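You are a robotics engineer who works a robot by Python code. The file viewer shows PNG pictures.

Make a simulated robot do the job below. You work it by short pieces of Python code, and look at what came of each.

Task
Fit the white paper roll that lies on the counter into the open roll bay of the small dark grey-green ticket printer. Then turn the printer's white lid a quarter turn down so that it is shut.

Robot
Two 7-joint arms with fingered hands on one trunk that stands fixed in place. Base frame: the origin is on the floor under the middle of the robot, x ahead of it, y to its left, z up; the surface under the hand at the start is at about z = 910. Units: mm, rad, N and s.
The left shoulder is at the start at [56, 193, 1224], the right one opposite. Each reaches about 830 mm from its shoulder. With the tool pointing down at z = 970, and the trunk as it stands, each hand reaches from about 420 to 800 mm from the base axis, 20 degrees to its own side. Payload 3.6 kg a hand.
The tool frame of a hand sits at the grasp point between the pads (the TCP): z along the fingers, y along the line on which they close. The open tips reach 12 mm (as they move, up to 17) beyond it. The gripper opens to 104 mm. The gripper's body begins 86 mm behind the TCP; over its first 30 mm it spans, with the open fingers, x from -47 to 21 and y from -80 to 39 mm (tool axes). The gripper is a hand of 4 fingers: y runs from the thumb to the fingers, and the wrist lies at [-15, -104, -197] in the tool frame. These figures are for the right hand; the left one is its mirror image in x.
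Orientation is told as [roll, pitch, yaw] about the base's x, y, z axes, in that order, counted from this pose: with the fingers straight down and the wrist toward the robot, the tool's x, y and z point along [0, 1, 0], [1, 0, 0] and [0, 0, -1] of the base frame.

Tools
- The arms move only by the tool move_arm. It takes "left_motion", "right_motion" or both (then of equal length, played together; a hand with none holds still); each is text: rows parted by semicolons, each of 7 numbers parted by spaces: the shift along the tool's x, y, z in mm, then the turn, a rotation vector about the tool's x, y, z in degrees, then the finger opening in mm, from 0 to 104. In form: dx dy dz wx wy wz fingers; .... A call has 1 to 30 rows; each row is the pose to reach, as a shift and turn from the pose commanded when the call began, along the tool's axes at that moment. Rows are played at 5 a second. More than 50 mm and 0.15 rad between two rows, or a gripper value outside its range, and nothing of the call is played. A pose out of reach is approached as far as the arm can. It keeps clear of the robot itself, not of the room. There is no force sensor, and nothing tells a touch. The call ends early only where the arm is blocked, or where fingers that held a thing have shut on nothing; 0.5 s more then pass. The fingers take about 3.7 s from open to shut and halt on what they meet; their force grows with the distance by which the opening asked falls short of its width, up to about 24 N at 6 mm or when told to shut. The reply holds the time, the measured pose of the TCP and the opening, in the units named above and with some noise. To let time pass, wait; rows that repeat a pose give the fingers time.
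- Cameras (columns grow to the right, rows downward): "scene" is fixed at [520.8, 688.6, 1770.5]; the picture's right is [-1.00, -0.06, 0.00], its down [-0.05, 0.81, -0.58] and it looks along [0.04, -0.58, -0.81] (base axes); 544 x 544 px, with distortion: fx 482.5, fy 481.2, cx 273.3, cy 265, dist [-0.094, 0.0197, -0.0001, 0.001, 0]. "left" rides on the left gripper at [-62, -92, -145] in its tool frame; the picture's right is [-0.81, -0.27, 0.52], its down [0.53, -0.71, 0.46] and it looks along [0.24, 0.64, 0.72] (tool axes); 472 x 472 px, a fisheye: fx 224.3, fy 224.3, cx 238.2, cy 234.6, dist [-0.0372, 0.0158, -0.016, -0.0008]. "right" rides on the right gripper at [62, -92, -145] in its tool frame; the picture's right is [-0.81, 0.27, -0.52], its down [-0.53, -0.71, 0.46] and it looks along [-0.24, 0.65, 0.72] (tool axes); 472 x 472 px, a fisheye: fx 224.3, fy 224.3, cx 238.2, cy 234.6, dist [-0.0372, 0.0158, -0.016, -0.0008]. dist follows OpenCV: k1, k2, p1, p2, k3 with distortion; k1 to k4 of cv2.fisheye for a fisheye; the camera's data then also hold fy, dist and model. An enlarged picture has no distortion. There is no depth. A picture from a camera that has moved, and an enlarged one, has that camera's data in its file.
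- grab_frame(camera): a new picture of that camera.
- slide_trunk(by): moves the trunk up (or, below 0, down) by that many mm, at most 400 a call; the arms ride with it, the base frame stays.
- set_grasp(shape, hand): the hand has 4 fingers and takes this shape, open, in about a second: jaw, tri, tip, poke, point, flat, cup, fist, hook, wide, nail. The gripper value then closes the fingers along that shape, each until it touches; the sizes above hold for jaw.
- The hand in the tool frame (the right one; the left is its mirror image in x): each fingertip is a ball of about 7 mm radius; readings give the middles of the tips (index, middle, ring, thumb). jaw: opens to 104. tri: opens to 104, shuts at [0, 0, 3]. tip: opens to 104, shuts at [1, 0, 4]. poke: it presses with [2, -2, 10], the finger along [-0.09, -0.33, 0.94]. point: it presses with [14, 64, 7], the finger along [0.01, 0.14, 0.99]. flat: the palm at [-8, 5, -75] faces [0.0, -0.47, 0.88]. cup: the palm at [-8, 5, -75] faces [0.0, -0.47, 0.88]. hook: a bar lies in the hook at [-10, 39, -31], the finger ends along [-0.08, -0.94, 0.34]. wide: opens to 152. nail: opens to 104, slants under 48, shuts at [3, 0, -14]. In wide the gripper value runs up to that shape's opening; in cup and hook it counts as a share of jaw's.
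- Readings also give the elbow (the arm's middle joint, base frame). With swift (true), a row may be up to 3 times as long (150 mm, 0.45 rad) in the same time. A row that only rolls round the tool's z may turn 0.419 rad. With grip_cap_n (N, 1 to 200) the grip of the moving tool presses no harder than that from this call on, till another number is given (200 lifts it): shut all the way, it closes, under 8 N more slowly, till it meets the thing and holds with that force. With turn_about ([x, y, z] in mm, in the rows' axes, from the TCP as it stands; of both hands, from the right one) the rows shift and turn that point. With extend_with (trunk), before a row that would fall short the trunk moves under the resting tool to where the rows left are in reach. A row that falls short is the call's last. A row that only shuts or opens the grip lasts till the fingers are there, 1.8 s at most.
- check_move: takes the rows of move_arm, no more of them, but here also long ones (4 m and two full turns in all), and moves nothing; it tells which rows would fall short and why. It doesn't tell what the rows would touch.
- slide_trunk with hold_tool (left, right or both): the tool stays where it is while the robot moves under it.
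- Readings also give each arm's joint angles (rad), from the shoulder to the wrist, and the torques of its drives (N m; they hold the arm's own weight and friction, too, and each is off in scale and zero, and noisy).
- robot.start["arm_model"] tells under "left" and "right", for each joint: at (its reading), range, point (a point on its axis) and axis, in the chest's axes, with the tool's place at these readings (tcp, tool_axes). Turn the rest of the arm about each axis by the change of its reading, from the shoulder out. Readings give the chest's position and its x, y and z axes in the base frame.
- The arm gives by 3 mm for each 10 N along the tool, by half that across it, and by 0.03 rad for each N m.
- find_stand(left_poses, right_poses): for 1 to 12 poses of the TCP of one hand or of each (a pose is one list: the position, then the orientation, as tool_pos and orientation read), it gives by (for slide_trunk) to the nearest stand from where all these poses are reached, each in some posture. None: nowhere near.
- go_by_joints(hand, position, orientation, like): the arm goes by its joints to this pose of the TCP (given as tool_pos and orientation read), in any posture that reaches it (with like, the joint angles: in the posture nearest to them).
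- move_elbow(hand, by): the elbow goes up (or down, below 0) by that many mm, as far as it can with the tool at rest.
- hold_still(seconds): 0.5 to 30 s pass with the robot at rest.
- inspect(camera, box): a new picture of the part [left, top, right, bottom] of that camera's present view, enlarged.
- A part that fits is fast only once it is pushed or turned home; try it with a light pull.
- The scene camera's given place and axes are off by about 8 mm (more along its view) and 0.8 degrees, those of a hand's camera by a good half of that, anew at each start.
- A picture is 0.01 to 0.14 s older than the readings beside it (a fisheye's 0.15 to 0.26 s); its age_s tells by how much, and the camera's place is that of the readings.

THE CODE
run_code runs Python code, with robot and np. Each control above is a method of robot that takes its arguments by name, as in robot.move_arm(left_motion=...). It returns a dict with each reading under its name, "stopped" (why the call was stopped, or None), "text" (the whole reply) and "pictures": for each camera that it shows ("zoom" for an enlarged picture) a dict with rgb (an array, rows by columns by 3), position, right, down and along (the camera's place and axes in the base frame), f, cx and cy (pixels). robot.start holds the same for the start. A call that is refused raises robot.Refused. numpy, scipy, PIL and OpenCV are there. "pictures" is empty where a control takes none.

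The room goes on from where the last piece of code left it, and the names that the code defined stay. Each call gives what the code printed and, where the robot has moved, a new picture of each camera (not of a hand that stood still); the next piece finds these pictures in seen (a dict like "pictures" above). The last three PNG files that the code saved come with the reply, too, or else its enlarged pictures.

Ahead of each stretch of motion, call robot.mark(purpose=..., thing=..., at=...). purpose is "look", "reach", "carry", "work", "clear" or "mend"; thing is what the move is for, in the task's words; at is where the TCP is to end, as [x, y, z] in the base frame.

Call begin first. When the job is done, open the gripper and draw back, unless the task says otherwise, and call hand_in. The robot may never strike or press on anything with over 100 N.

Request:
begin()

```text
The code runs in /workdir/runs/start0.
t: 0.0
left_tool_pos: [458.7, 372.4, 1231.1]
left_orientation: [0.001, 0.001, -0.001]
left_opening: 103.5
left_shape: jaw
left_fingertips: [[-5.3, 58.3, 3.2], [11.4, 59.0, 3.4], [27.8, 60.5, 0.2], [-0.7, -59.6, 1.8]]
left_joint angles: [0.297, 1.927, 0.501, 1.843, 1.756, -1.239, 0.454]
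left_joint torques: [8.1, 13.07, 4.88, -4.69, -0.32, 0.34, -0.02]
left_elbow: [94.1, 479.6, 1340.2]
right_tool_pos: [458.4, -97.7, 1274.0]
right_orientation: [0.0, -0.002, 0.001]
right_opening: 103.7
right_shape: jaw
right_fingertips: [[6.2, 58.7, 3.7], [-11.2, 59.1, 4.4], [-28.0, 59.1, -0.4], [0.2, -58.7, 1.9]]
right_joint angles: [2.307, 0.635, -1.121, 1.908, -1.726, 1.895, -1.951]
right_joint torques: [14.64, -0.19, 5.03, -2.26, -0.56, -0.41, -0.08]
right_elbow: [303.9, -358.0, 1325.9]
trunk travel left (down, up): [-453.0, 83.0]
chest position: [37.8, 0.0, 1231.7]
chest axes: [[0.9214, -0.0002, -0.3886], [0.0002, 1.0, 0.0], [0.3886, -0.0001, 0.9214]]
at 0 s; pictures: scene, right, left
```

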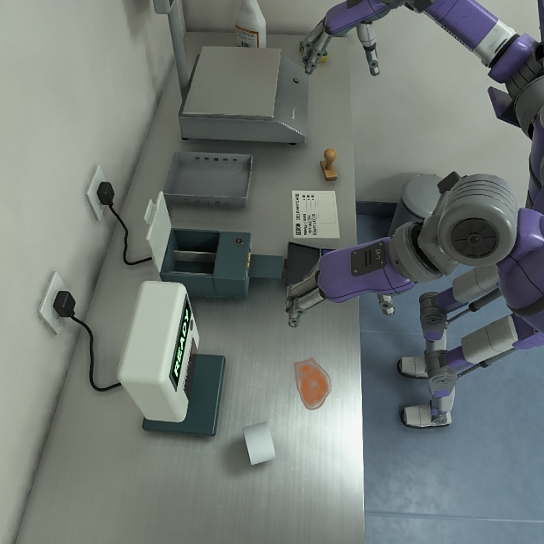

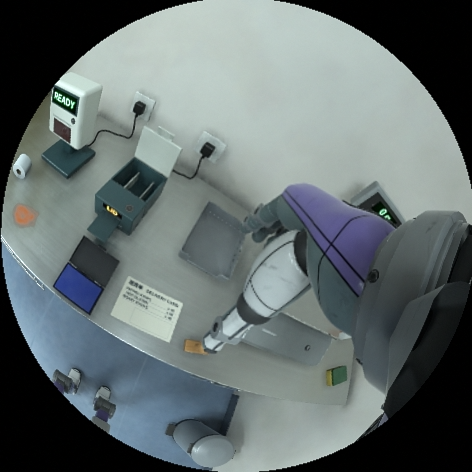

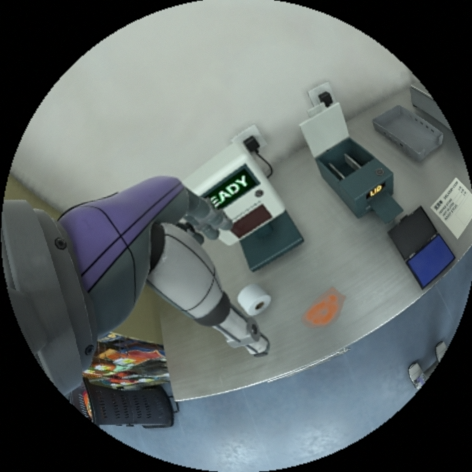

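```python
from PIL import Image
import cv2
print(robot.start.keys())
for k,v in robot.start['pictures'].items():
    print(k,{a:(b if a!='rgb' else b.shape) for a,b in v.items()})
print(robot.start['arm_model'])
z1=robot.inspect(camera='scene',box=[135,180,295,340])
z2=robot.inspect(camera='scene',box=[215,400,305,490])
z3=robot.inspect(camera='left',box=[290,95,420,225])
print(z1['text'])
for z in (z1,z2,z3):
    print({a:(b if a!='rgb' else b.shape) for a,b in z['pictures']['zoom'].items()})
```

```text
dict_keys(['stopped', 'text', 't', 'left_tool_pos', 'left_orientation', 'left_opening', 'left_shape', 'left_fingertips', 'left_joint angles', 'left_joint torques', 'left_elbow', 'right_tool_pos', 'right_orientation', 'right_opening', 'right_shape', 'right_fingertips', 'right_joint angles', 'right_joint torques', 'right_elbow', 'trunk travel left (down, up)', 'chest position', 'chest axes', 'pictures', 'arm_model'])
scene {'position': array([ 520.8,  688.6, 1770.5]), 'right': array([-0.998 , -0.0632,  0.    ]), 'down': array([-0.0514,  0.8121, -0.5813]), 'along': array([ 0.0367, -0.5801, -0.8137]), 'f': 482.5, 'cx': 273.3, 'cy': 265.0, 'fy': 481.2, 'dist': array([-0.094 ,  0.0197, -0.0001,  0.001 ,  0.    ]), 'model': 'radial', 'age_s': 0.097, 'rgb': (544, 544, 3)}
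right {'position': array([ 367.5,  -35.4, 1417.9]), 'right': array([ 0.276 , -0.8103,  0.517 ]), 'down': array([-0.7127, -0.5334, -0.4555]), 'along': array([ 0.6449, -0.2428, -0.7247]), 'f': 224.3, 'cx': 238.2, 'cy': 234.6, 'fy': 224.3, 'dist': array([-0.0372,  0.0158, -0.016 , -0.0008]), 'model': 'fisheye', 'age_s': 0.215, 'rgb': (472, 472, 3)}
left {'position': array([ 366.7,  307.7, 1375.7]), 'right': array([-0.2741, -0.8104, -0.5178]), 'down': array([-0.712 ,  0.5329, -0.4572]), 'along': array([ 0.6464,  0.2434, -0.7231]), 'f': 224.3, 'cx': 238.2, 'cy': 234.6, 'fy': 224.3, 'dist': array([-0.0372,  0.0158, -0.016 , -0.0008]), 'model': 'fisheye', 'age_s': 0.202, 'rgb': (472, 472, 3)}
{'left': {'at': [0.29706, 1.92719, 0.50126, 1.84237, 1.75632, -1.23953, 0.45291], 'range': [[-1.15192, 2.96706], [-0.40143, 2.56563], [-2.56563, 2.56563], [0.03491, 2.51327], [-2.86234, 2.86234], [-2.00713, 2.00713], [-3.00197, 3.00197]], 'point': [[20.0, 124.6, 0.0], [20.0, 192.6, 0.0], [10.4, 280.3, 31.2], [8.7, 480.1, 124.1], [76.7, 467.1, 191.7], [215.4, 386.2, 303.8], [262.9, 386.2, 276.2]], 'axis': [[0.0, -1.0, 0.0], [0.9562, 0.0, 0.2927], [0.1021, -0.9372, -0.3336], [0.7001, 0.306, -0.6452], [-0.7082, 0.413, -0.5726], [-0.2189, -0.8995, -0.3781], [-0.8651, -0.0004, 0.5017]], 'slides': [False, False, False, False, False, False, False], 'tcp': [388.3, 371.2, 162.7], 'tool_axes': [[-0.0008, 1.0, -0.0006], [0.9213, 0.0009, 0.389], [0.389, -0.0002, -0.9213]]}, 'right': {'at': [2.30785, 0.63547, -1.12137, 1.90817, -1.72665, 1.8949, -1.95058], 'range': [[-1.15192, 2.96706], [-0.40143, 2.56563], [-2.56563, 2.56563], [0.03491, 2.51327], [-2.86234, 2.86234], [-2.00713, 2.00713], [-3.00197, 3.00197]], 'point': [[20.0, -124.6, 0.0], [20.0, -192.6, 0.0], [75.8, -248.2, 50.6], [208.9, -356.7, 188.6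], [217.2, -284.9, 252.8], [197.7, -112.4, 343.6], [245.3, -112.4, 316.0]], 'axis': [[0.0, -1.0, 0.0], [0.6721, 0.0, -0.7404], [0.5959, -0.5935, 0.5409], [-0.7963, -0.3497, 0.4935], [-0.0993, 0.8805, 0.4636], [-0.4658, 0.3706, -0.8036], [0.8652, 0.0, -0.5015]], 'slides': [False, False, False, False, False, False, False], 'tcp': [370.7, -97.4, 202.5], 'tool_axes': [[0.0, 1.0, -0.0001], [0.9212, 0.0001, 0.3891], [0.3891, -0.0001, -0.9212]]}}
3.35 times; it has an f, cx and cy of its own
{'position': array([ 520.8,  688.6, 1770.5]), 'right': array([-0.998 , -0.0632,  0.    ]), 'down': array([-0.0514,  0.8121, -0.5813]), 'along': array([ 0.0367, -0.5801, -0.8137]), 'f': 1617.9, 'cx': 470.0, 'cy': 288.9, 'age_s': 0.097, 'rgb': (544, 544, 3)}
{'position': array([ 520.8,  688.6, 1770.5]), 'right': array([-0.998 , -0.0632,  0.    ]), 'down': array([-0.0514,  0.8121, -0.5813]), 'along': array([ 0.0367, -0.5801, -0.8137]), 'f': 2782.0, 'cx': 351.3, 'cy': -786.5, 'age_s': 0.097, 'rgb': (544, 544, 3)}
{'position': array([ 366.7,  307.7, 1375.7]), 'right': array([-0.2741, -0.8104, -0.5178]), 'down': array([-0.712 ,  0.5329, -0.4572]), 'along': array([ 0.6464,  0.2434, -0.7231]), 'f': 385.6, 'cx': -91.1, 'cy': 460.4, 'age_s': 0.202, 'rgb': (472, 472, 3)}
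at 0 s; pictures: 002_zoom.png, 003_zoom.png, 004_zoom.png
```

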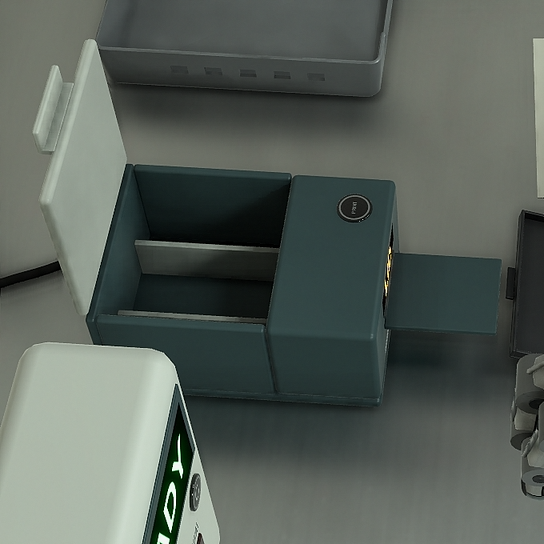

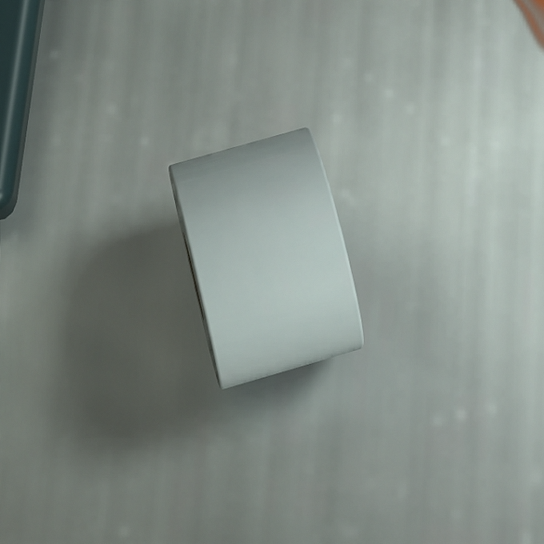

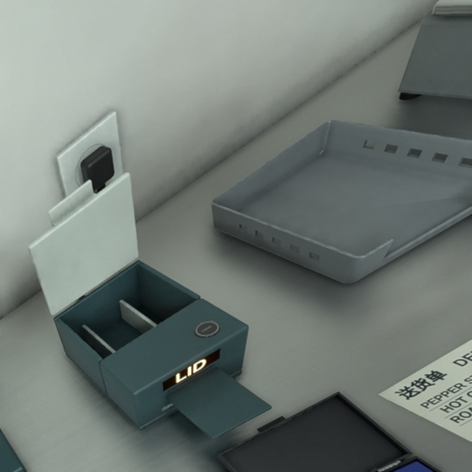

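```python
Z={}
Z['s_pr']=z1['pictures']['zoom'];Z['s_roll']=z2['pictures']['zoom']
def insp(name,cam,box):
    r=robot.inspect(camera=cam,box=box);p=r['pictures']['zoom'];Z[name]=p
    print(name,r['text'],p['f'],p['cx'],p['cy'])
    return p
insp('l_pr','left',[295,100,405,225])
insp('r_pr','right',[80,120,190,240])
insp('l_roll','left',[225,270,285,330])
```

```text
l_pr 2.26 times; it has an f, cx and cy of its own 506.1 -131.5 490.3
r_pr 2.65 times; it has an f, cx and cy of its own 594.6 601.9 445.0
l_roll 6.91 times; it has an f, cx and cy of its own 1549.5 108.4 -247.5
at 0 s; pictures: 005_zoom.png, 006_zoom.png, 007_zoom.png
```

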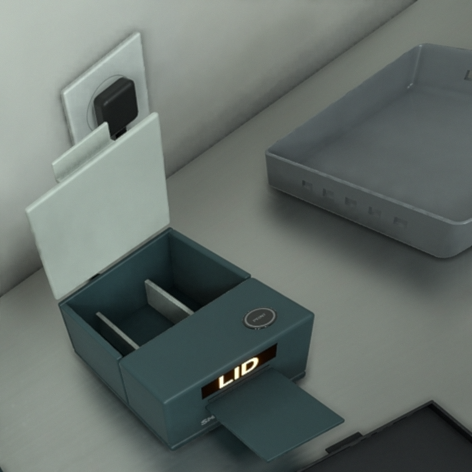

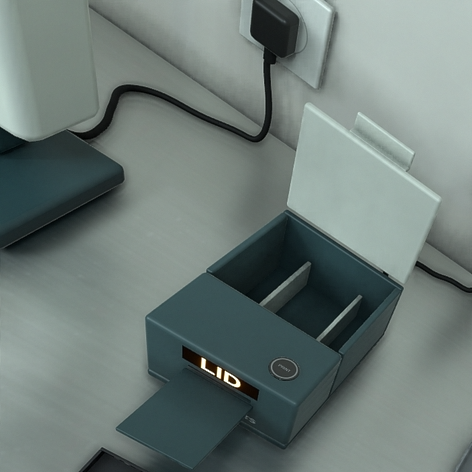

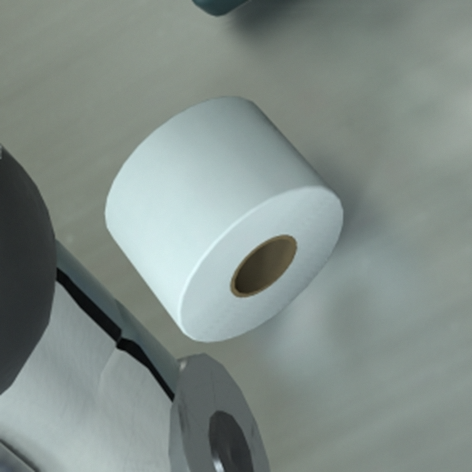

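```python
def ray(p,u,v):
    if p.get('model')=='fisheye':
        K=np.array([[p['f'],0,p['cx']],[0,p['fy'],p['cy']],[0,0,1.]])
        x,y=cv2.fisheye.undistortPoints(np.array([[[u,v]]],float),K,np.array(p['dist'],float))[0,0]
    elif p.get('model')=='radial':
        K=np.array([[p['f'],0,p['cx']],[0,p['fy'],p['cy']],[0,0,1.]])
        x,y=cv2.undistortPoints(np.array([[[u,v]]],float),K,np.array(p['dist'],float))[0,0]
    else:
        x=(u-p['cx'])/p['f'];y=(v-p['cy'])/p['f']
    d=x*np.array(p['right'])+y*np.array(p['down'])+np.array(p['along'])
    return np.array(p['position'],float),d/np.linalg.norm(d)
def proj(p,P):
    P=np.atleast_2d(np.array(P,float))-p['position']
    c=np.stack([P@p['right'],P@p['down'],P@p['along']],1)
    if p.get('model')=='fisheye':
        K=np.array([[p['f'],0,p['cx']],[0,p['fy'],p['cy']],[0,0,1.]])
        return cv2.fisheye.projectPoints(c[None],np.zeros(3),np.zeros(3),K,np.array(p['dist'],float))[0][0]
    if p.get('model')=='radial':
        K=np.array([[p['f'],0,p['cx']],[0,p['fy'],p['cy']],[0,0,1.]])
        return cv2.projectPoints(c,np.zeros(3),np.zeros(3),K,np.array(p['dist'],float))[0][:,0]
    return np.stack([c[:,0]/c[:,2]*p['f']+p['cx'],c[:,1]/c[:,2]*p['f']+p['cy']],1)
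def tri(obs):
    A=np.zeros((3,3));b=np.zeros(3);R=[]
    for p,u,v in obs:
        o,d=ray(p,u,v);M=np.eye(3)-np.outer(d,d);A+=M;b+=M@o;R.append((o,M))
    X=np.linalg.solve(A,b)
    return X,[round(float(np.linalg.norm(M@(X-o))),1) for o,M in R]
def onz(p,u,v,z):
    o,d=ray(p,u,v);return o+d*(z-o[2])/d[2]
def show(p,name,box=None,s=2,grid=20,pts=None,lines=None):
    im=p['rgb'];h,w=im.shape[:2]
    if box is None: box=[0,0,w,h]
    l,t,r,b=box
    im=cv2.resize(np.ascontiguousarray(im[t:b,l:r]),None,fx=s,fy=s,interpolation=cv2.INTER_CUBIC)
    im=(255*(im/255.)**0.7).astype(np.uint8)
    f=lambda u,v:(int(round((u-l+.5)*s-.5)),int(round((v-t+.5)*s-.5)))
    if grid:
        for u in range((l//grid+1)*grid,r,grid):
            for v in range((t//grid+1)*grid,b,grid):
                cv2.circle(im,f(u,v),1,(255,255,0),-1)
        for u in range((l//grid+1)*grid,r,grid): cv2.putText(im,str(u),(f(u,0)[0]-10,10),0,0.33,(255,255,0),1)
        for v in range((t//grid+1)*grid,b,grid): cv2.putText(im,str(v),(0,f(0,v)[1]+3),0,0.33,(255,255,0),1)
    if pts is not None:
        for u,v in pts: cv2.circle(im,f(u,v),2,(255,0,0),-1)
    if lines is not None:
        for L in lines:
            q=proj(p,L)
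            for a,c in zip(q[:-1],q[1:]): cv2.line(im,f(*a),f(*c),(255,0,0),1,cv2.LINE_AA)
    Image.fromarray(im).save(name+'.png')
insp('s_pr2','scene',[140,185,260,305])
insp('l_pr2','left',[305,130,395,220])
insp('r_pr2','right',[90,150,175,235])
show(Z['s_pr2'],'a');show(Z['l_pr2'],'b');show(Z['r_pr2'],'c')
```

```text
s_pr2 4.48 times; it has an f, cx and cy of its own 2159.9 603.1 362.9
l_pr2 3.17 times; it has an f, cx and cy of its own 712.1 -219.7 490.5
r_pr2 3.74 times; it has an f, cx and cy of its own 838.5 715.0 438.9
at 0 s; pictures: a.png, b.png, c.png
```

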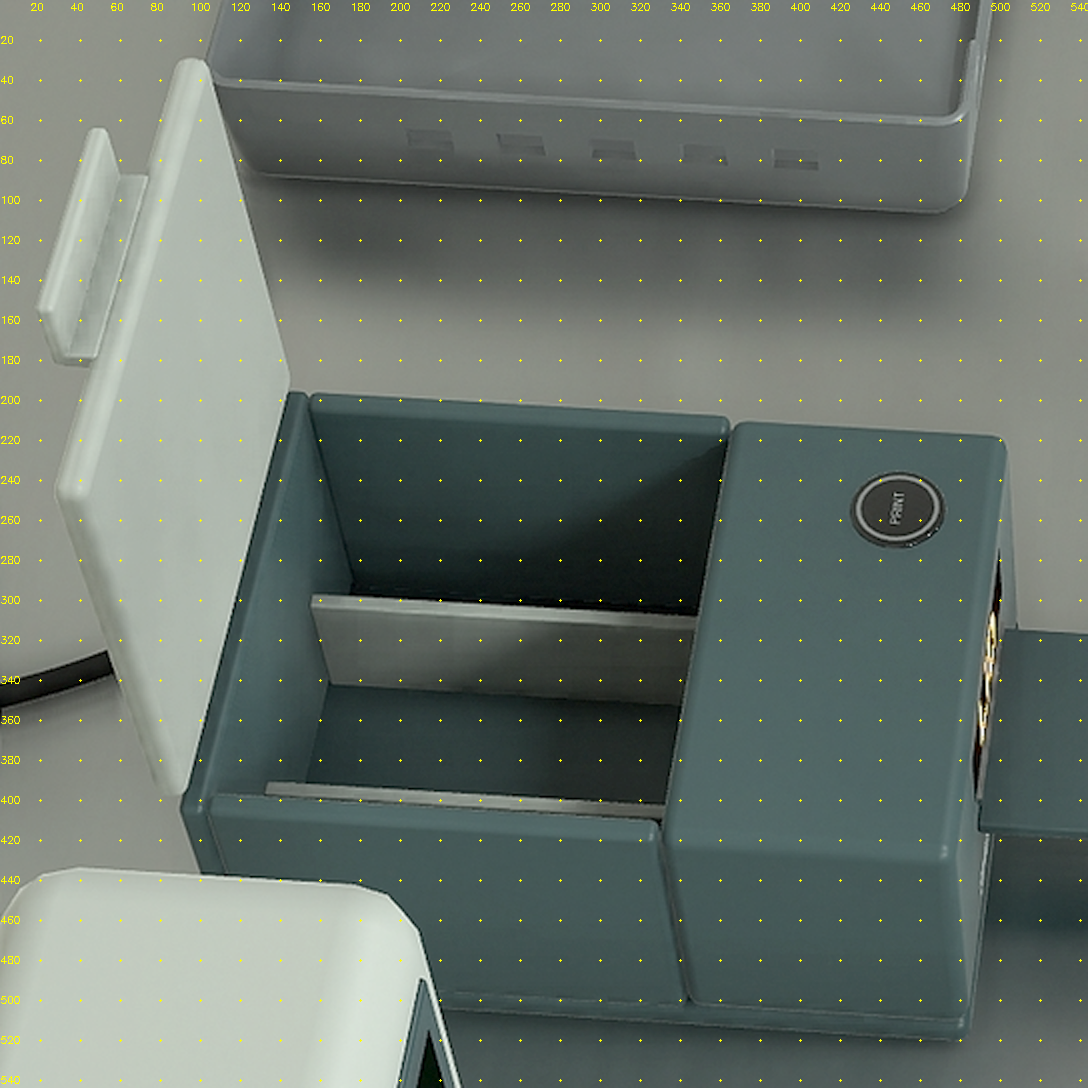

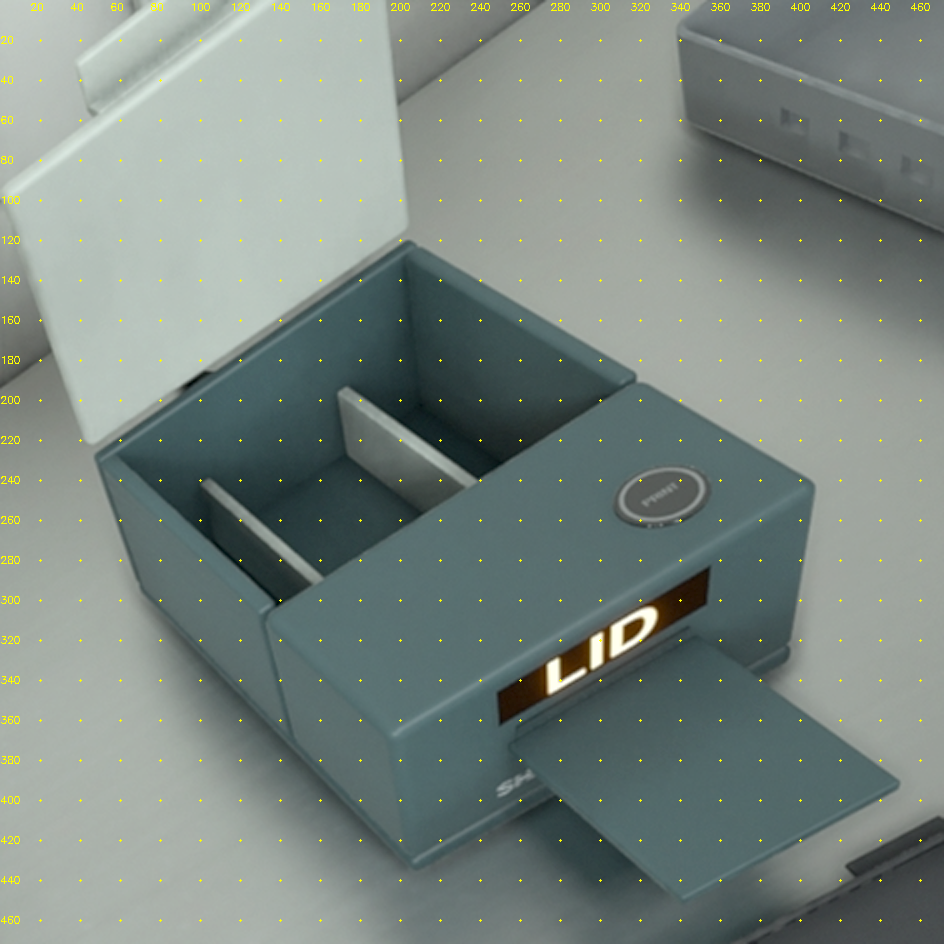

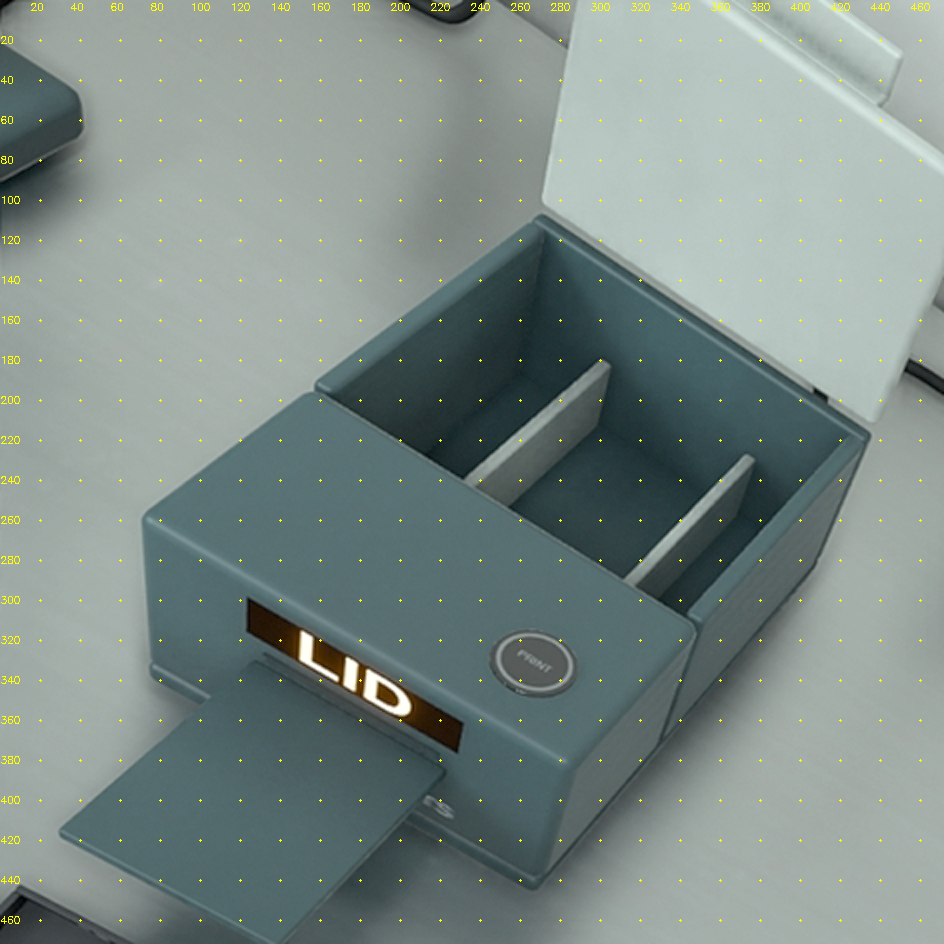

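```python
S,L,R=Z['s_pr2'],Z['l_pr2'],Z['r_pr2']
C={'BR':[(S,145,196),(L,204,120.5),(R,435,217)],
'BL':[(S,91,402),(L,48,228),(R,270,107)],
'FR':[(S,503,219),(L,407,242),(R,283,382)],
'FL':[(S,474,427),(L,197,367),(R,71,258)],
'btn':[(S,449,254),(L,331,247),(R,267,331)],
'gR':[(S,156,300),(L,171.5,195),(R,374.5,228)],
'gL':[(S,134,394),(L,103,240.5),(R,302.5,181)],
'bFL':[(S,484,519),(L,207,434),(R,75,338)],
'jL':[(S,330,413),(L,133,305),(R,157,193)],
'jR':[(S,365,209),(L,318,187),(R,349,311)],
'dtl':[(L,248,346),(R,123,298)],'dtr':[(L,355,283),(R,231,360)],'dbl':[(L,250,363),(R,124,315)],'dbr':[(L,354,300),(R,229,377)],
'trayL':[(L,342,449),(R,30,416),(Z['s_pr'],496,333)],
'lidL':[(S,35,247),(Z['l_pr'],26,209),(Z['r_pr'],306,104)],
'lidR':[(S,97,31),(Z['l_pr'],158,114),(Z['r_pr'],440,198)],
'tabL':[(S,22,155),(Z['l_pr'],53,163),(Z['r_pr'],358,113)],
'tabR':[(S,50,65),(Z['l_pr'],107,123),(Z['r_pr'],414,153)],
'gRfloor':[(S,165,342),(L,174,227)],
'gLfloor':[(R,301,214)],
}
for k,o in C.items():
    if len(o)>1:
        X,e=tri(o);print(k,X.round(1),e, tri([q for q in o if q[0]['position'][1]<600])[0].round(1) if len(o)>2 else '')
insp('r_roll','right',[5,148,41,184])
show(Z['r_roll'],'a');show(Z['l_roll'],'b');show(Z['s_roll'],'c')
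```

```text
BR [774.5  57.5 995. ] [3.0, 3.2, 2.6] [778.1  58.  990.4]
BL [776.5 173.1 993. ] [3.1, 3.4, 3.0] [780.3 174.7 988.1]
FR [609.5  59.2 995.1] [2.9, 3.7, 1.8] [614.3  58.9 988.8]
FL [611.9 173.  991.7] [2.9, 4.1, 2.2] [617.1 174.3 984.7]
btn [631.6  82.1 995.9] [2.6, 3.6, 1.6] [636.1  82.3 989.9]
gR [769.8  89.2 957.8] [2.4, 2.7, 2.2] [772.8  89.8 953.6]
gL [770.7 141.9 956.7] [2.0, 2.9, 2.3] [774.3 142.8 952.2]
bFL [611.5 173.8 917.9] [3.2, 4.1, 2.5] [617.  174.9 909.8]
jL [673.3 172.3 994. ] [2.7, 4.3, 2.5] [678.6 173.9 987.2]
jR [672.5  58.1 995.5] [2.4, 3.5, 1.6] [676.6  58.2 990.1]
dtl [614.8 145.9 980. ] [0.9, 0.9] 
dtr [613.3  86.9 982.4] [0.3, 0.3] 
dbl [614.9 145.7 963.7] [0.4, 0.4] 
dbr [613.3  86.  966.6] [0.8, 0.8] 
trayL [543.4 142.7 958.1] [3.9, 3.0, 4.0] [548.3 143.3 950.3]
lidL [ 778.   172.9 1101.1] [2.9, 4.3, 4.9] [ 781.   174.4 1097.9]
lidR [ 775.5   57.7 1103. ] [3.8, 2.4, 3.0] [ 776.8   58.8 1100.3]
tabL [ 787.2  138.7 1115.6] [3.3, 3.6, 4.7] [ 789.3  140.  1112.8]
tabR [ 786.1   91.  1116.4] [3.8, 3.3, 4.0] [ 788.7   92.2 1113.1]
gRfloor [768.7  93.7 931.9] [1.7, 1.7] 
r_roll 1.17 times; it has an f, cx and cy of its own 261.4 560.4 560.4
at 0 s; pictures: a.png, b.png, c.png
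```

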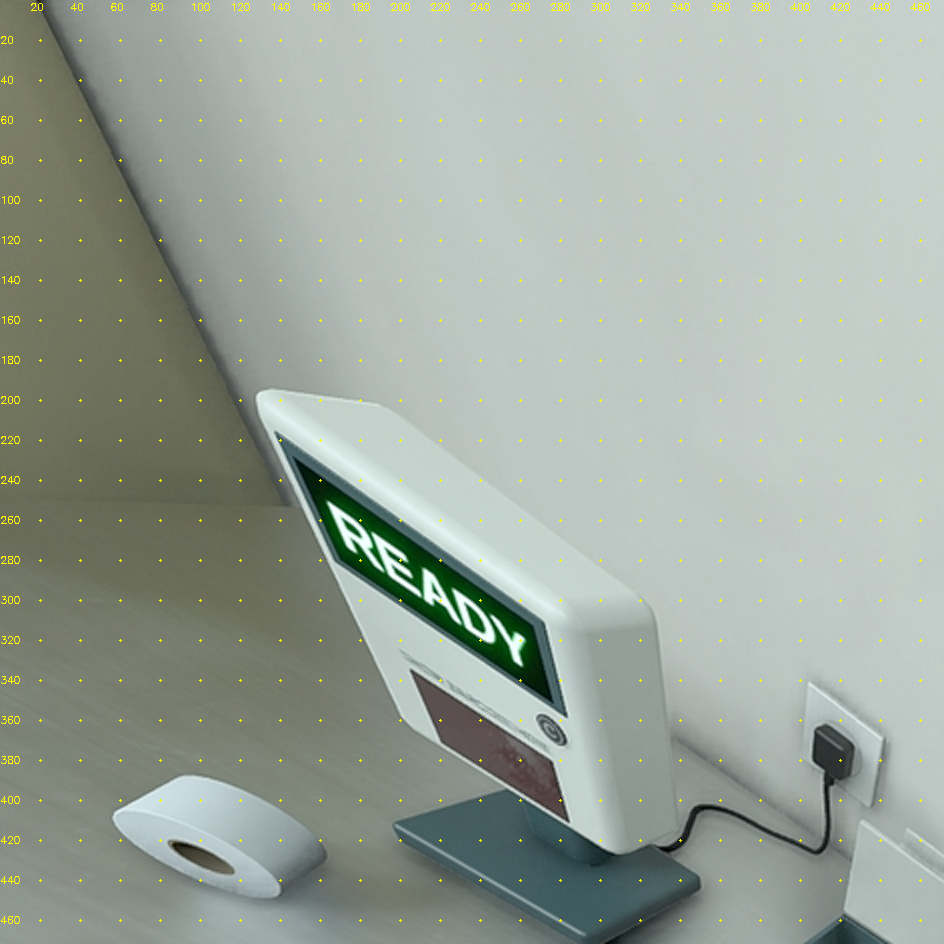

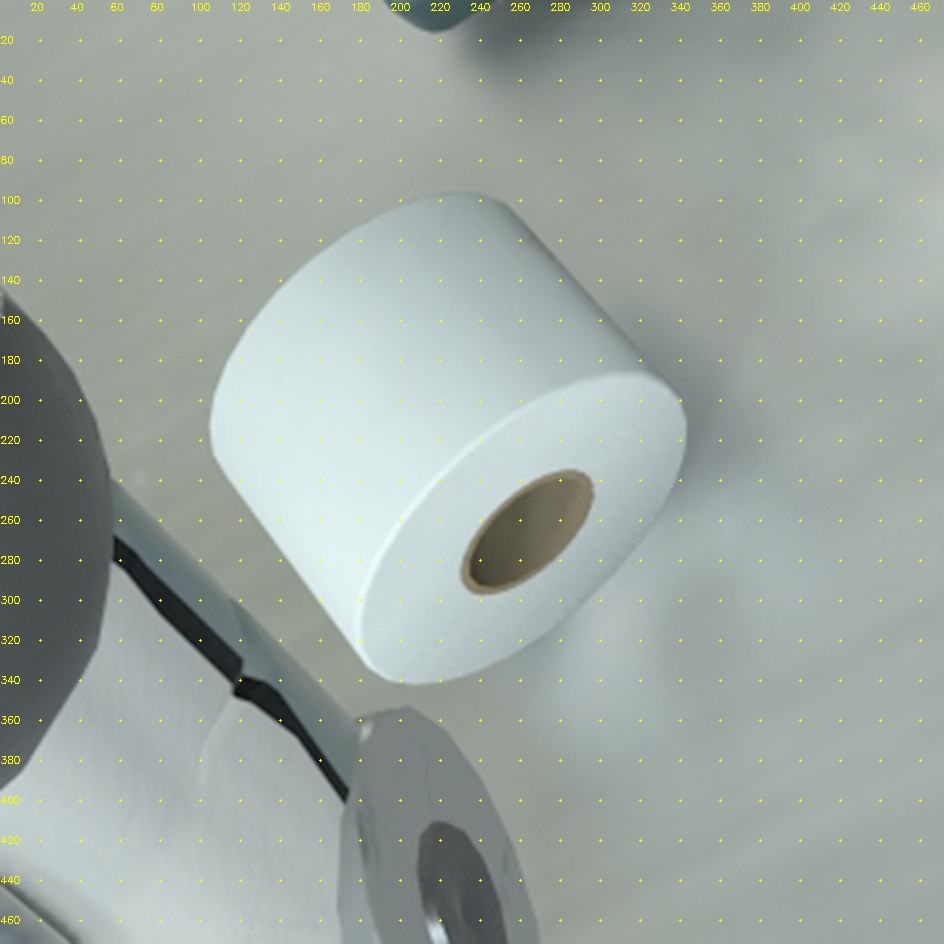

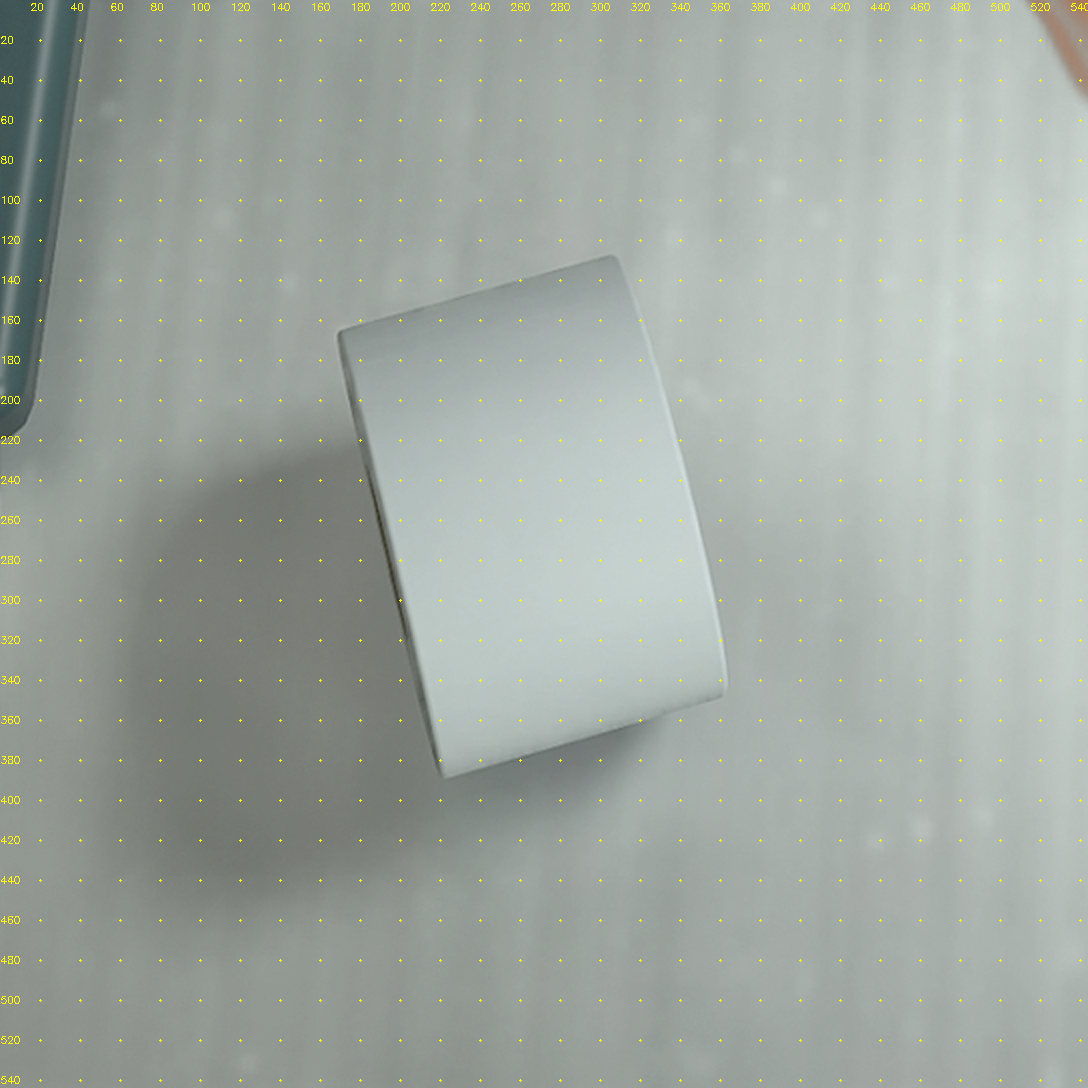

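```python
insp('s_scan','scene',[90,265,270,445])
insp('l_scan','left',[175,130,315,280])
insp('s_lh','scene',[275,215,415,355])
show(Z['s_scan'],'a');show(Z['l_scan'],'b');show(Z['s_lh'],'c')
```

```text
s_scan 2.93 times; it has an f, cx and cy of its own 1414.2 553.1 -0.1
l_scan 2.81 times; it has an f, cx and cy of its own 629.9 212.2 336.4
s_lh 3.84 times; it has an f, cx and cy of its own 1851.2 -6.0 193.8
at 0 s; pictures: a.png, b.png, c.png
```

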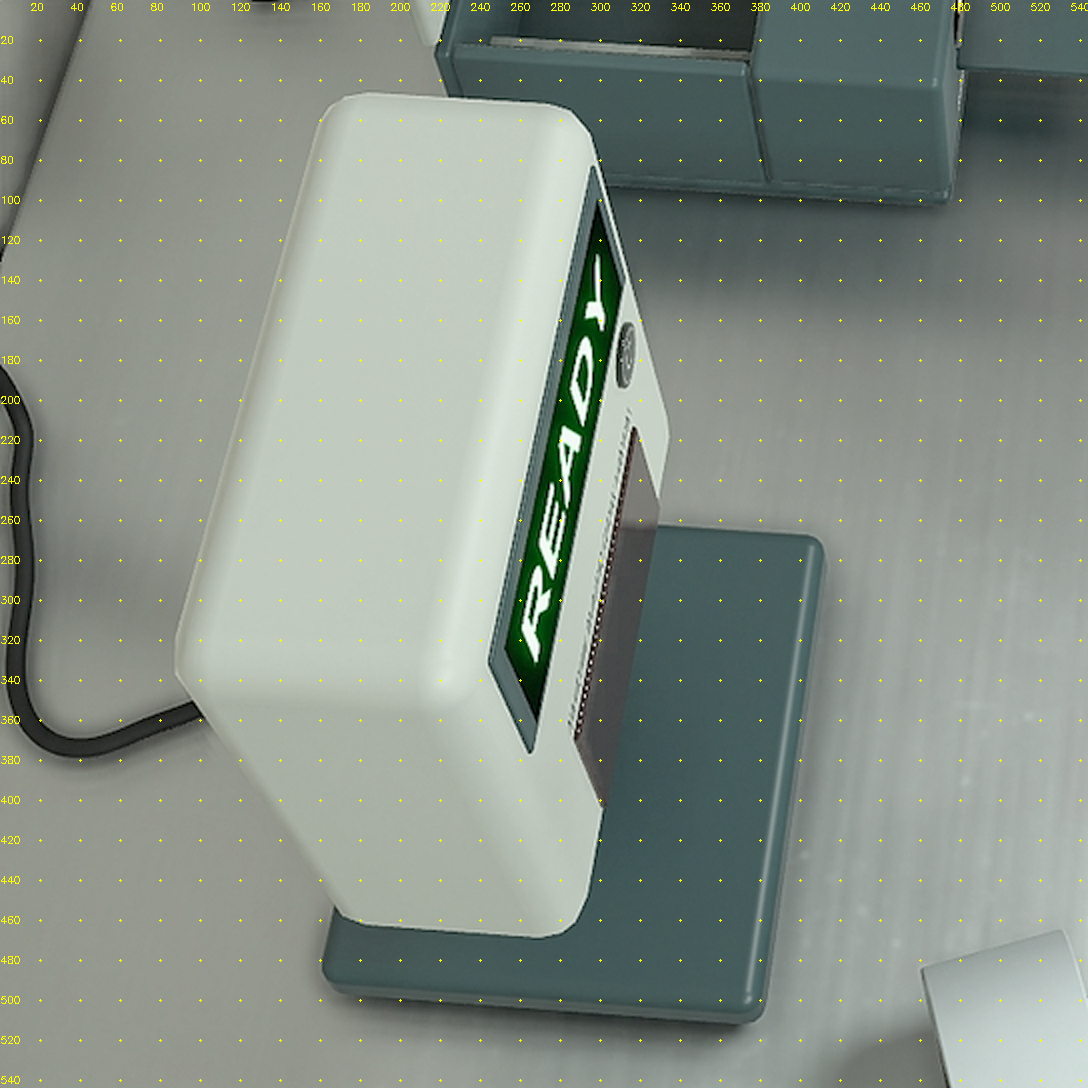

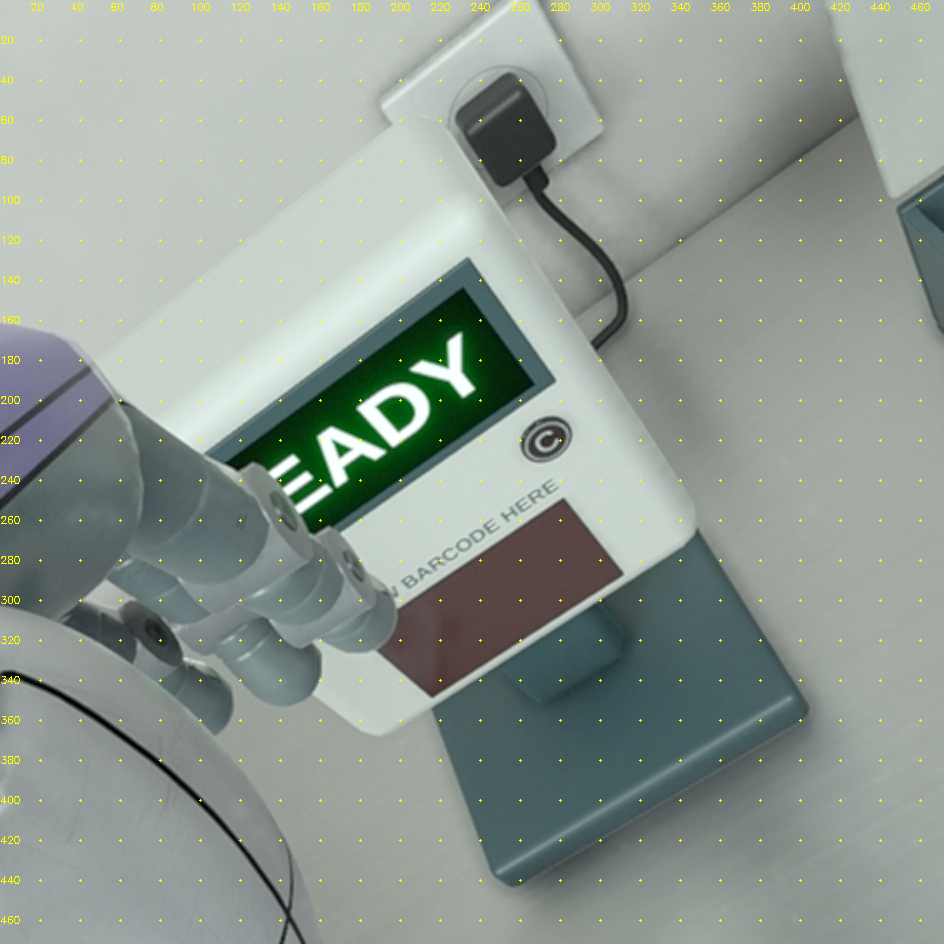

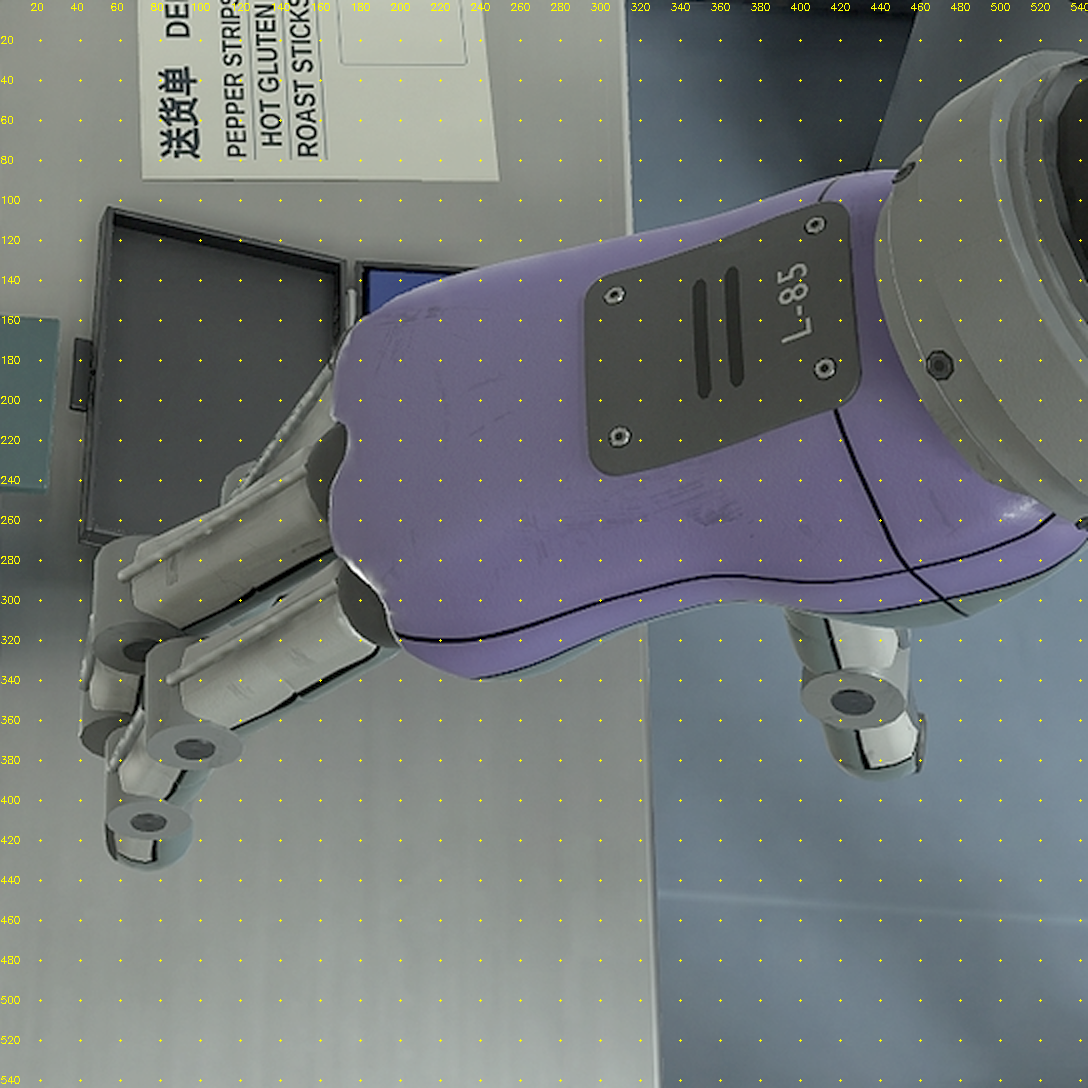

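```python
from scipy.optimize import least_squares
from scipy.spatial.transform import Rotation as Rot
SS,LS,RS=Z['s_scan'],Z['l_scan'],Z['r_roll']
C.pop('gLfloor',None)
C.update({'sc_tr':[(SS,296.5,83),(LS,234,128.5),(RS,272,313)],
'sc_br':[(SS,312.5,141),(LS,278,190),(RS,283.5,358.5)],
'sc_btn':[(SS,313.5,177),(LS,273,219.5),(RS,275.5,365)],
'sc_wtr':[(SS,317,213),(LS,282,249),(RS,276,381)],
'sc_wbr':[(SS,329.5,250),(LS,312,287),(RS,284.5,411)],
'sc_wbl':[(SS,301,404),(LS,216,349),(RS,216.5,364)],
'sc_tl':[(SS,244,331),(RS,137,215)],
'core':[(Z['l_roll'],263.5,266),(RS,100,428.5)],
})
camid=lambda p:0 if p['position'][1]>600 else (1 if p['position'][1]>200 else 2)
def adj(p,x):
    q=dict(p);Rm=Rot.from_rotvec(x[3:]).as_matrix()
    q['position']=np.array(p['position'])+x[:3]
    for k in('right','down','along'):q[k]=Rm@np.array(p[k])
    return q
R0=np.array([[0,1,0],[1,0,0],[0,0,-1.]]).T
def ori2R(o): return Rot.from_euler('xyz',o).as_matrix()@R0
def R2ori(R): return Rot.from_matrix(R@R0.T).as_euler('xyz')
st=robot.start
tipsL=np.array(st['left_tool_pos'])+np.array(st['left_fingertips'])@ori2R(st['left_orientation']).T
print(proj(Z['s_lh'],tipsL))
keys=[k for k in C if k not in('lidL','lidR','tabL','tabR','gRfloor')]
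X0=np.array([tri(C[k])[0] for k in keys])
def res(x):
    cams=x[:18].reshape(3,6);X=x[18:].reshape(-1,3);r=[]
    for k,P in zip(keys,X):
        for p,u,v in C[k]:
            q=adj(p,cams[camid(p)]);o,d=ray(q,u,v);r+=list(np.cross(P-o,d)/0.6)
    for i,(a,b) in enumerate([(5,.008),(3,.005),(3,.005)]):
        r+=list(cams[i,:3]/a)+list(cams[i,3:]/b)
    r.append((X[keys.index('bFL')][2]-910)/3)
    zt=[X[keys.index(k)][2] for k in('BR','BL','FR','FL','jL','jR')]
    r+=list((np.array(zt)-np.mean(zt))/1.)
    q=adj(Z['s_lh'],cams[0])
    for P,(u,v) in((tipsL[2],(74,415)),(tipsL[3],(437,366))):
        o,d=ray(q,u,v);r+=list(np.cross(P-o,d)/2)
    return np.array(r)
sol=least_squares(res,np.r_[np.zeros(18),X0.ravel()],x_scale='jac')
cams=sol.x[:18].reshape(3,6);print(cams.round(4),sol.cost)
A=lambda p:adj(p,cams[camid(p)])
PT={}
for k,o in C.items():
    X,e=tri([(A(p),u,v) for p,u,v in o]);PT[k]=X;print(k,X.round(1),e)
# roll fit
def circ(c,yaw,r,off,n=720):
    a=np.array([np.cos(yaw),np.sin(yaw),0]);b=np.array([-a[1],a[0],0]);t=np.linspace(0,2*np.pi,n)[:,None]
    return np.array(c)+a*off+r*(np.cos(t)*b+np.sin(t)*np.array([0,0,1.]))
LR,SR,RR=A(Z['l_roll']),A(Z['s_roll']),A(Z['r_roll'])
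ob=[(LR,-1,[(343,215),(315,186),(260,203),(205,255),(180,315),(205,342),(270,320),(325,265)]),(LR,1,[(105,212),(125,160),(170,117),(225,96)]),
(SR,1,[(169,166),(221,389)]),(SR,-1,[(308,127),(362,348),(340,228)]),(RR,-1,[(56.5,409),(137,449),(120,422),(80,432)])]
def rr(x):
    r=[]
    for p,s,pts in ob:
        q=proj(p,circ(x[:3],x[3],x[4],s*x[5]/2,3000))
        for uv in pts:r.append(np.min(np.linalg.norm(q-uv,axis=1)))
    return r
s2=least_squares(rr,[565,468,945,.3,34,44],x_scale=[1,1,1,.02,1,1],diff_step=1e-3);print(s2.x,np.round(s2.fun,1))
x=s2.x;ls=[circ(x[:3],x[3],x[4],s*x[5]/2,60) for s in(-1,1)]
show(LR,'a',lines=ls,s=1,grid=0);show(SR,'b',lines=ls,s=1,grid=0)
```

```text
[[ 65.11429921 354.4968858 ]
 [ 60.90838808 397.77228194]
 [ 54.44706212 436.5369568 ]
 [416.67463511 383.55171997]]
[[ 3.9224e+00 -3.2680e-01 -7.5336e+00  6.0000e-03  5.0000e-04  8.4000e-03]
 [-9.4810e-01 -1.9903e+00 -4.1953e+00  8.2000e-03 -3.1000e-03  6.8000e-03]
 [-3.3355e+00  2.9376e+00  7.9642e+00 -2.0000e-03  1.8000e-03 -4.4000e-03]] 64.07807695631337
BR [784.   60.6 984.4] [0.2, 0.0, 0.2]
BL [784.  178.5 985.2] [0.8, 0.3, 0.5]
FR [616.2  62.4 984.5] [0.3, 0.2, 0.5]
FL [617.  178.4 984.3] [0.2, 0.1, 0.1]
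btn [638.3  85.9 986. ] [0.1, 0.3, 0.2]
gR [778.8  93.  947.1] [0.2, 0.3, 0.1]
gL [778.7 146.8 947.2] [0.3, 0.3, 0.0]
bFL [616.7 179.1 909. ] [0.6, 1.0, 0.6]
jL [679.3 177.7 986.4] [0.8, 0.5, 0.6]
jR [680.4  61.3 984.7] [0.2, 0.2, 0.1]
dtl [615.1 150.1 978.6] [0.1, 0.1]
dtr [614.9  90.6 979. ] [0.5, 0.5]
dbl [615.4 149.8 962.1] [0.5, 0.5]
dbr [614.9  89.7 963. ] [0.2, 0.2]
trayL [547.9 147.6 949.8] [0.1, 0.2, 0.2]
lidL [ 784.9  178.3 1095.4] [0.6, 1.4, 1.1]
lidR [ 784.3   61.2 1095.1] [0.9, 2.0, 1.4]
tabL [ 794.6  143.6 1109.6] [0.8, 1.2, 0.8]
tabR [ 794.4   95.1 1109.5] [0.5, 0.9, 0.5]
gRfloor [779.7  94.5 915.4] [0.2, 0.2]
sc_tr [ 680.   323.4 1158.6] [0.1, 1.5, 1.5]
sc_br [ 680.1  324.4 1103.2] [1.0, 0.7, 0.4]
sc_btn [ 679.3  337.5 1085.8] [0.1, 0.6, 0.5]
sc_wtr [ 680.1  344.9 1057.3] [0.2, 0.8, 0.7]
sc_wbr [ 679.4  344.5 1007.8] [0.8, 1.1, 0.5]
sc_wbl [ 679.   435.8 1012.6] [0.9, 3.4, 3.0]
sc_tl [ 680.2  454.9 1159.6] [0.1, 0.1]
core [545.8 469.9 937.3] [0.5, 0.5]
[5.64711549e+02 4.75646239e+02 9.40282486e+02 3.49800736e-01
 3.08760118e+01 4.14007669e+01] [1.8 1.1 1.  0.5 0.8 0.6 0.3 0.2 0.  0.9 0.4 0.6 1.2 0.1 0.7 0.6 0.2 2.1
 1.8 2.4 1.6]
at 0 s; pictures: a.png, b.png
```

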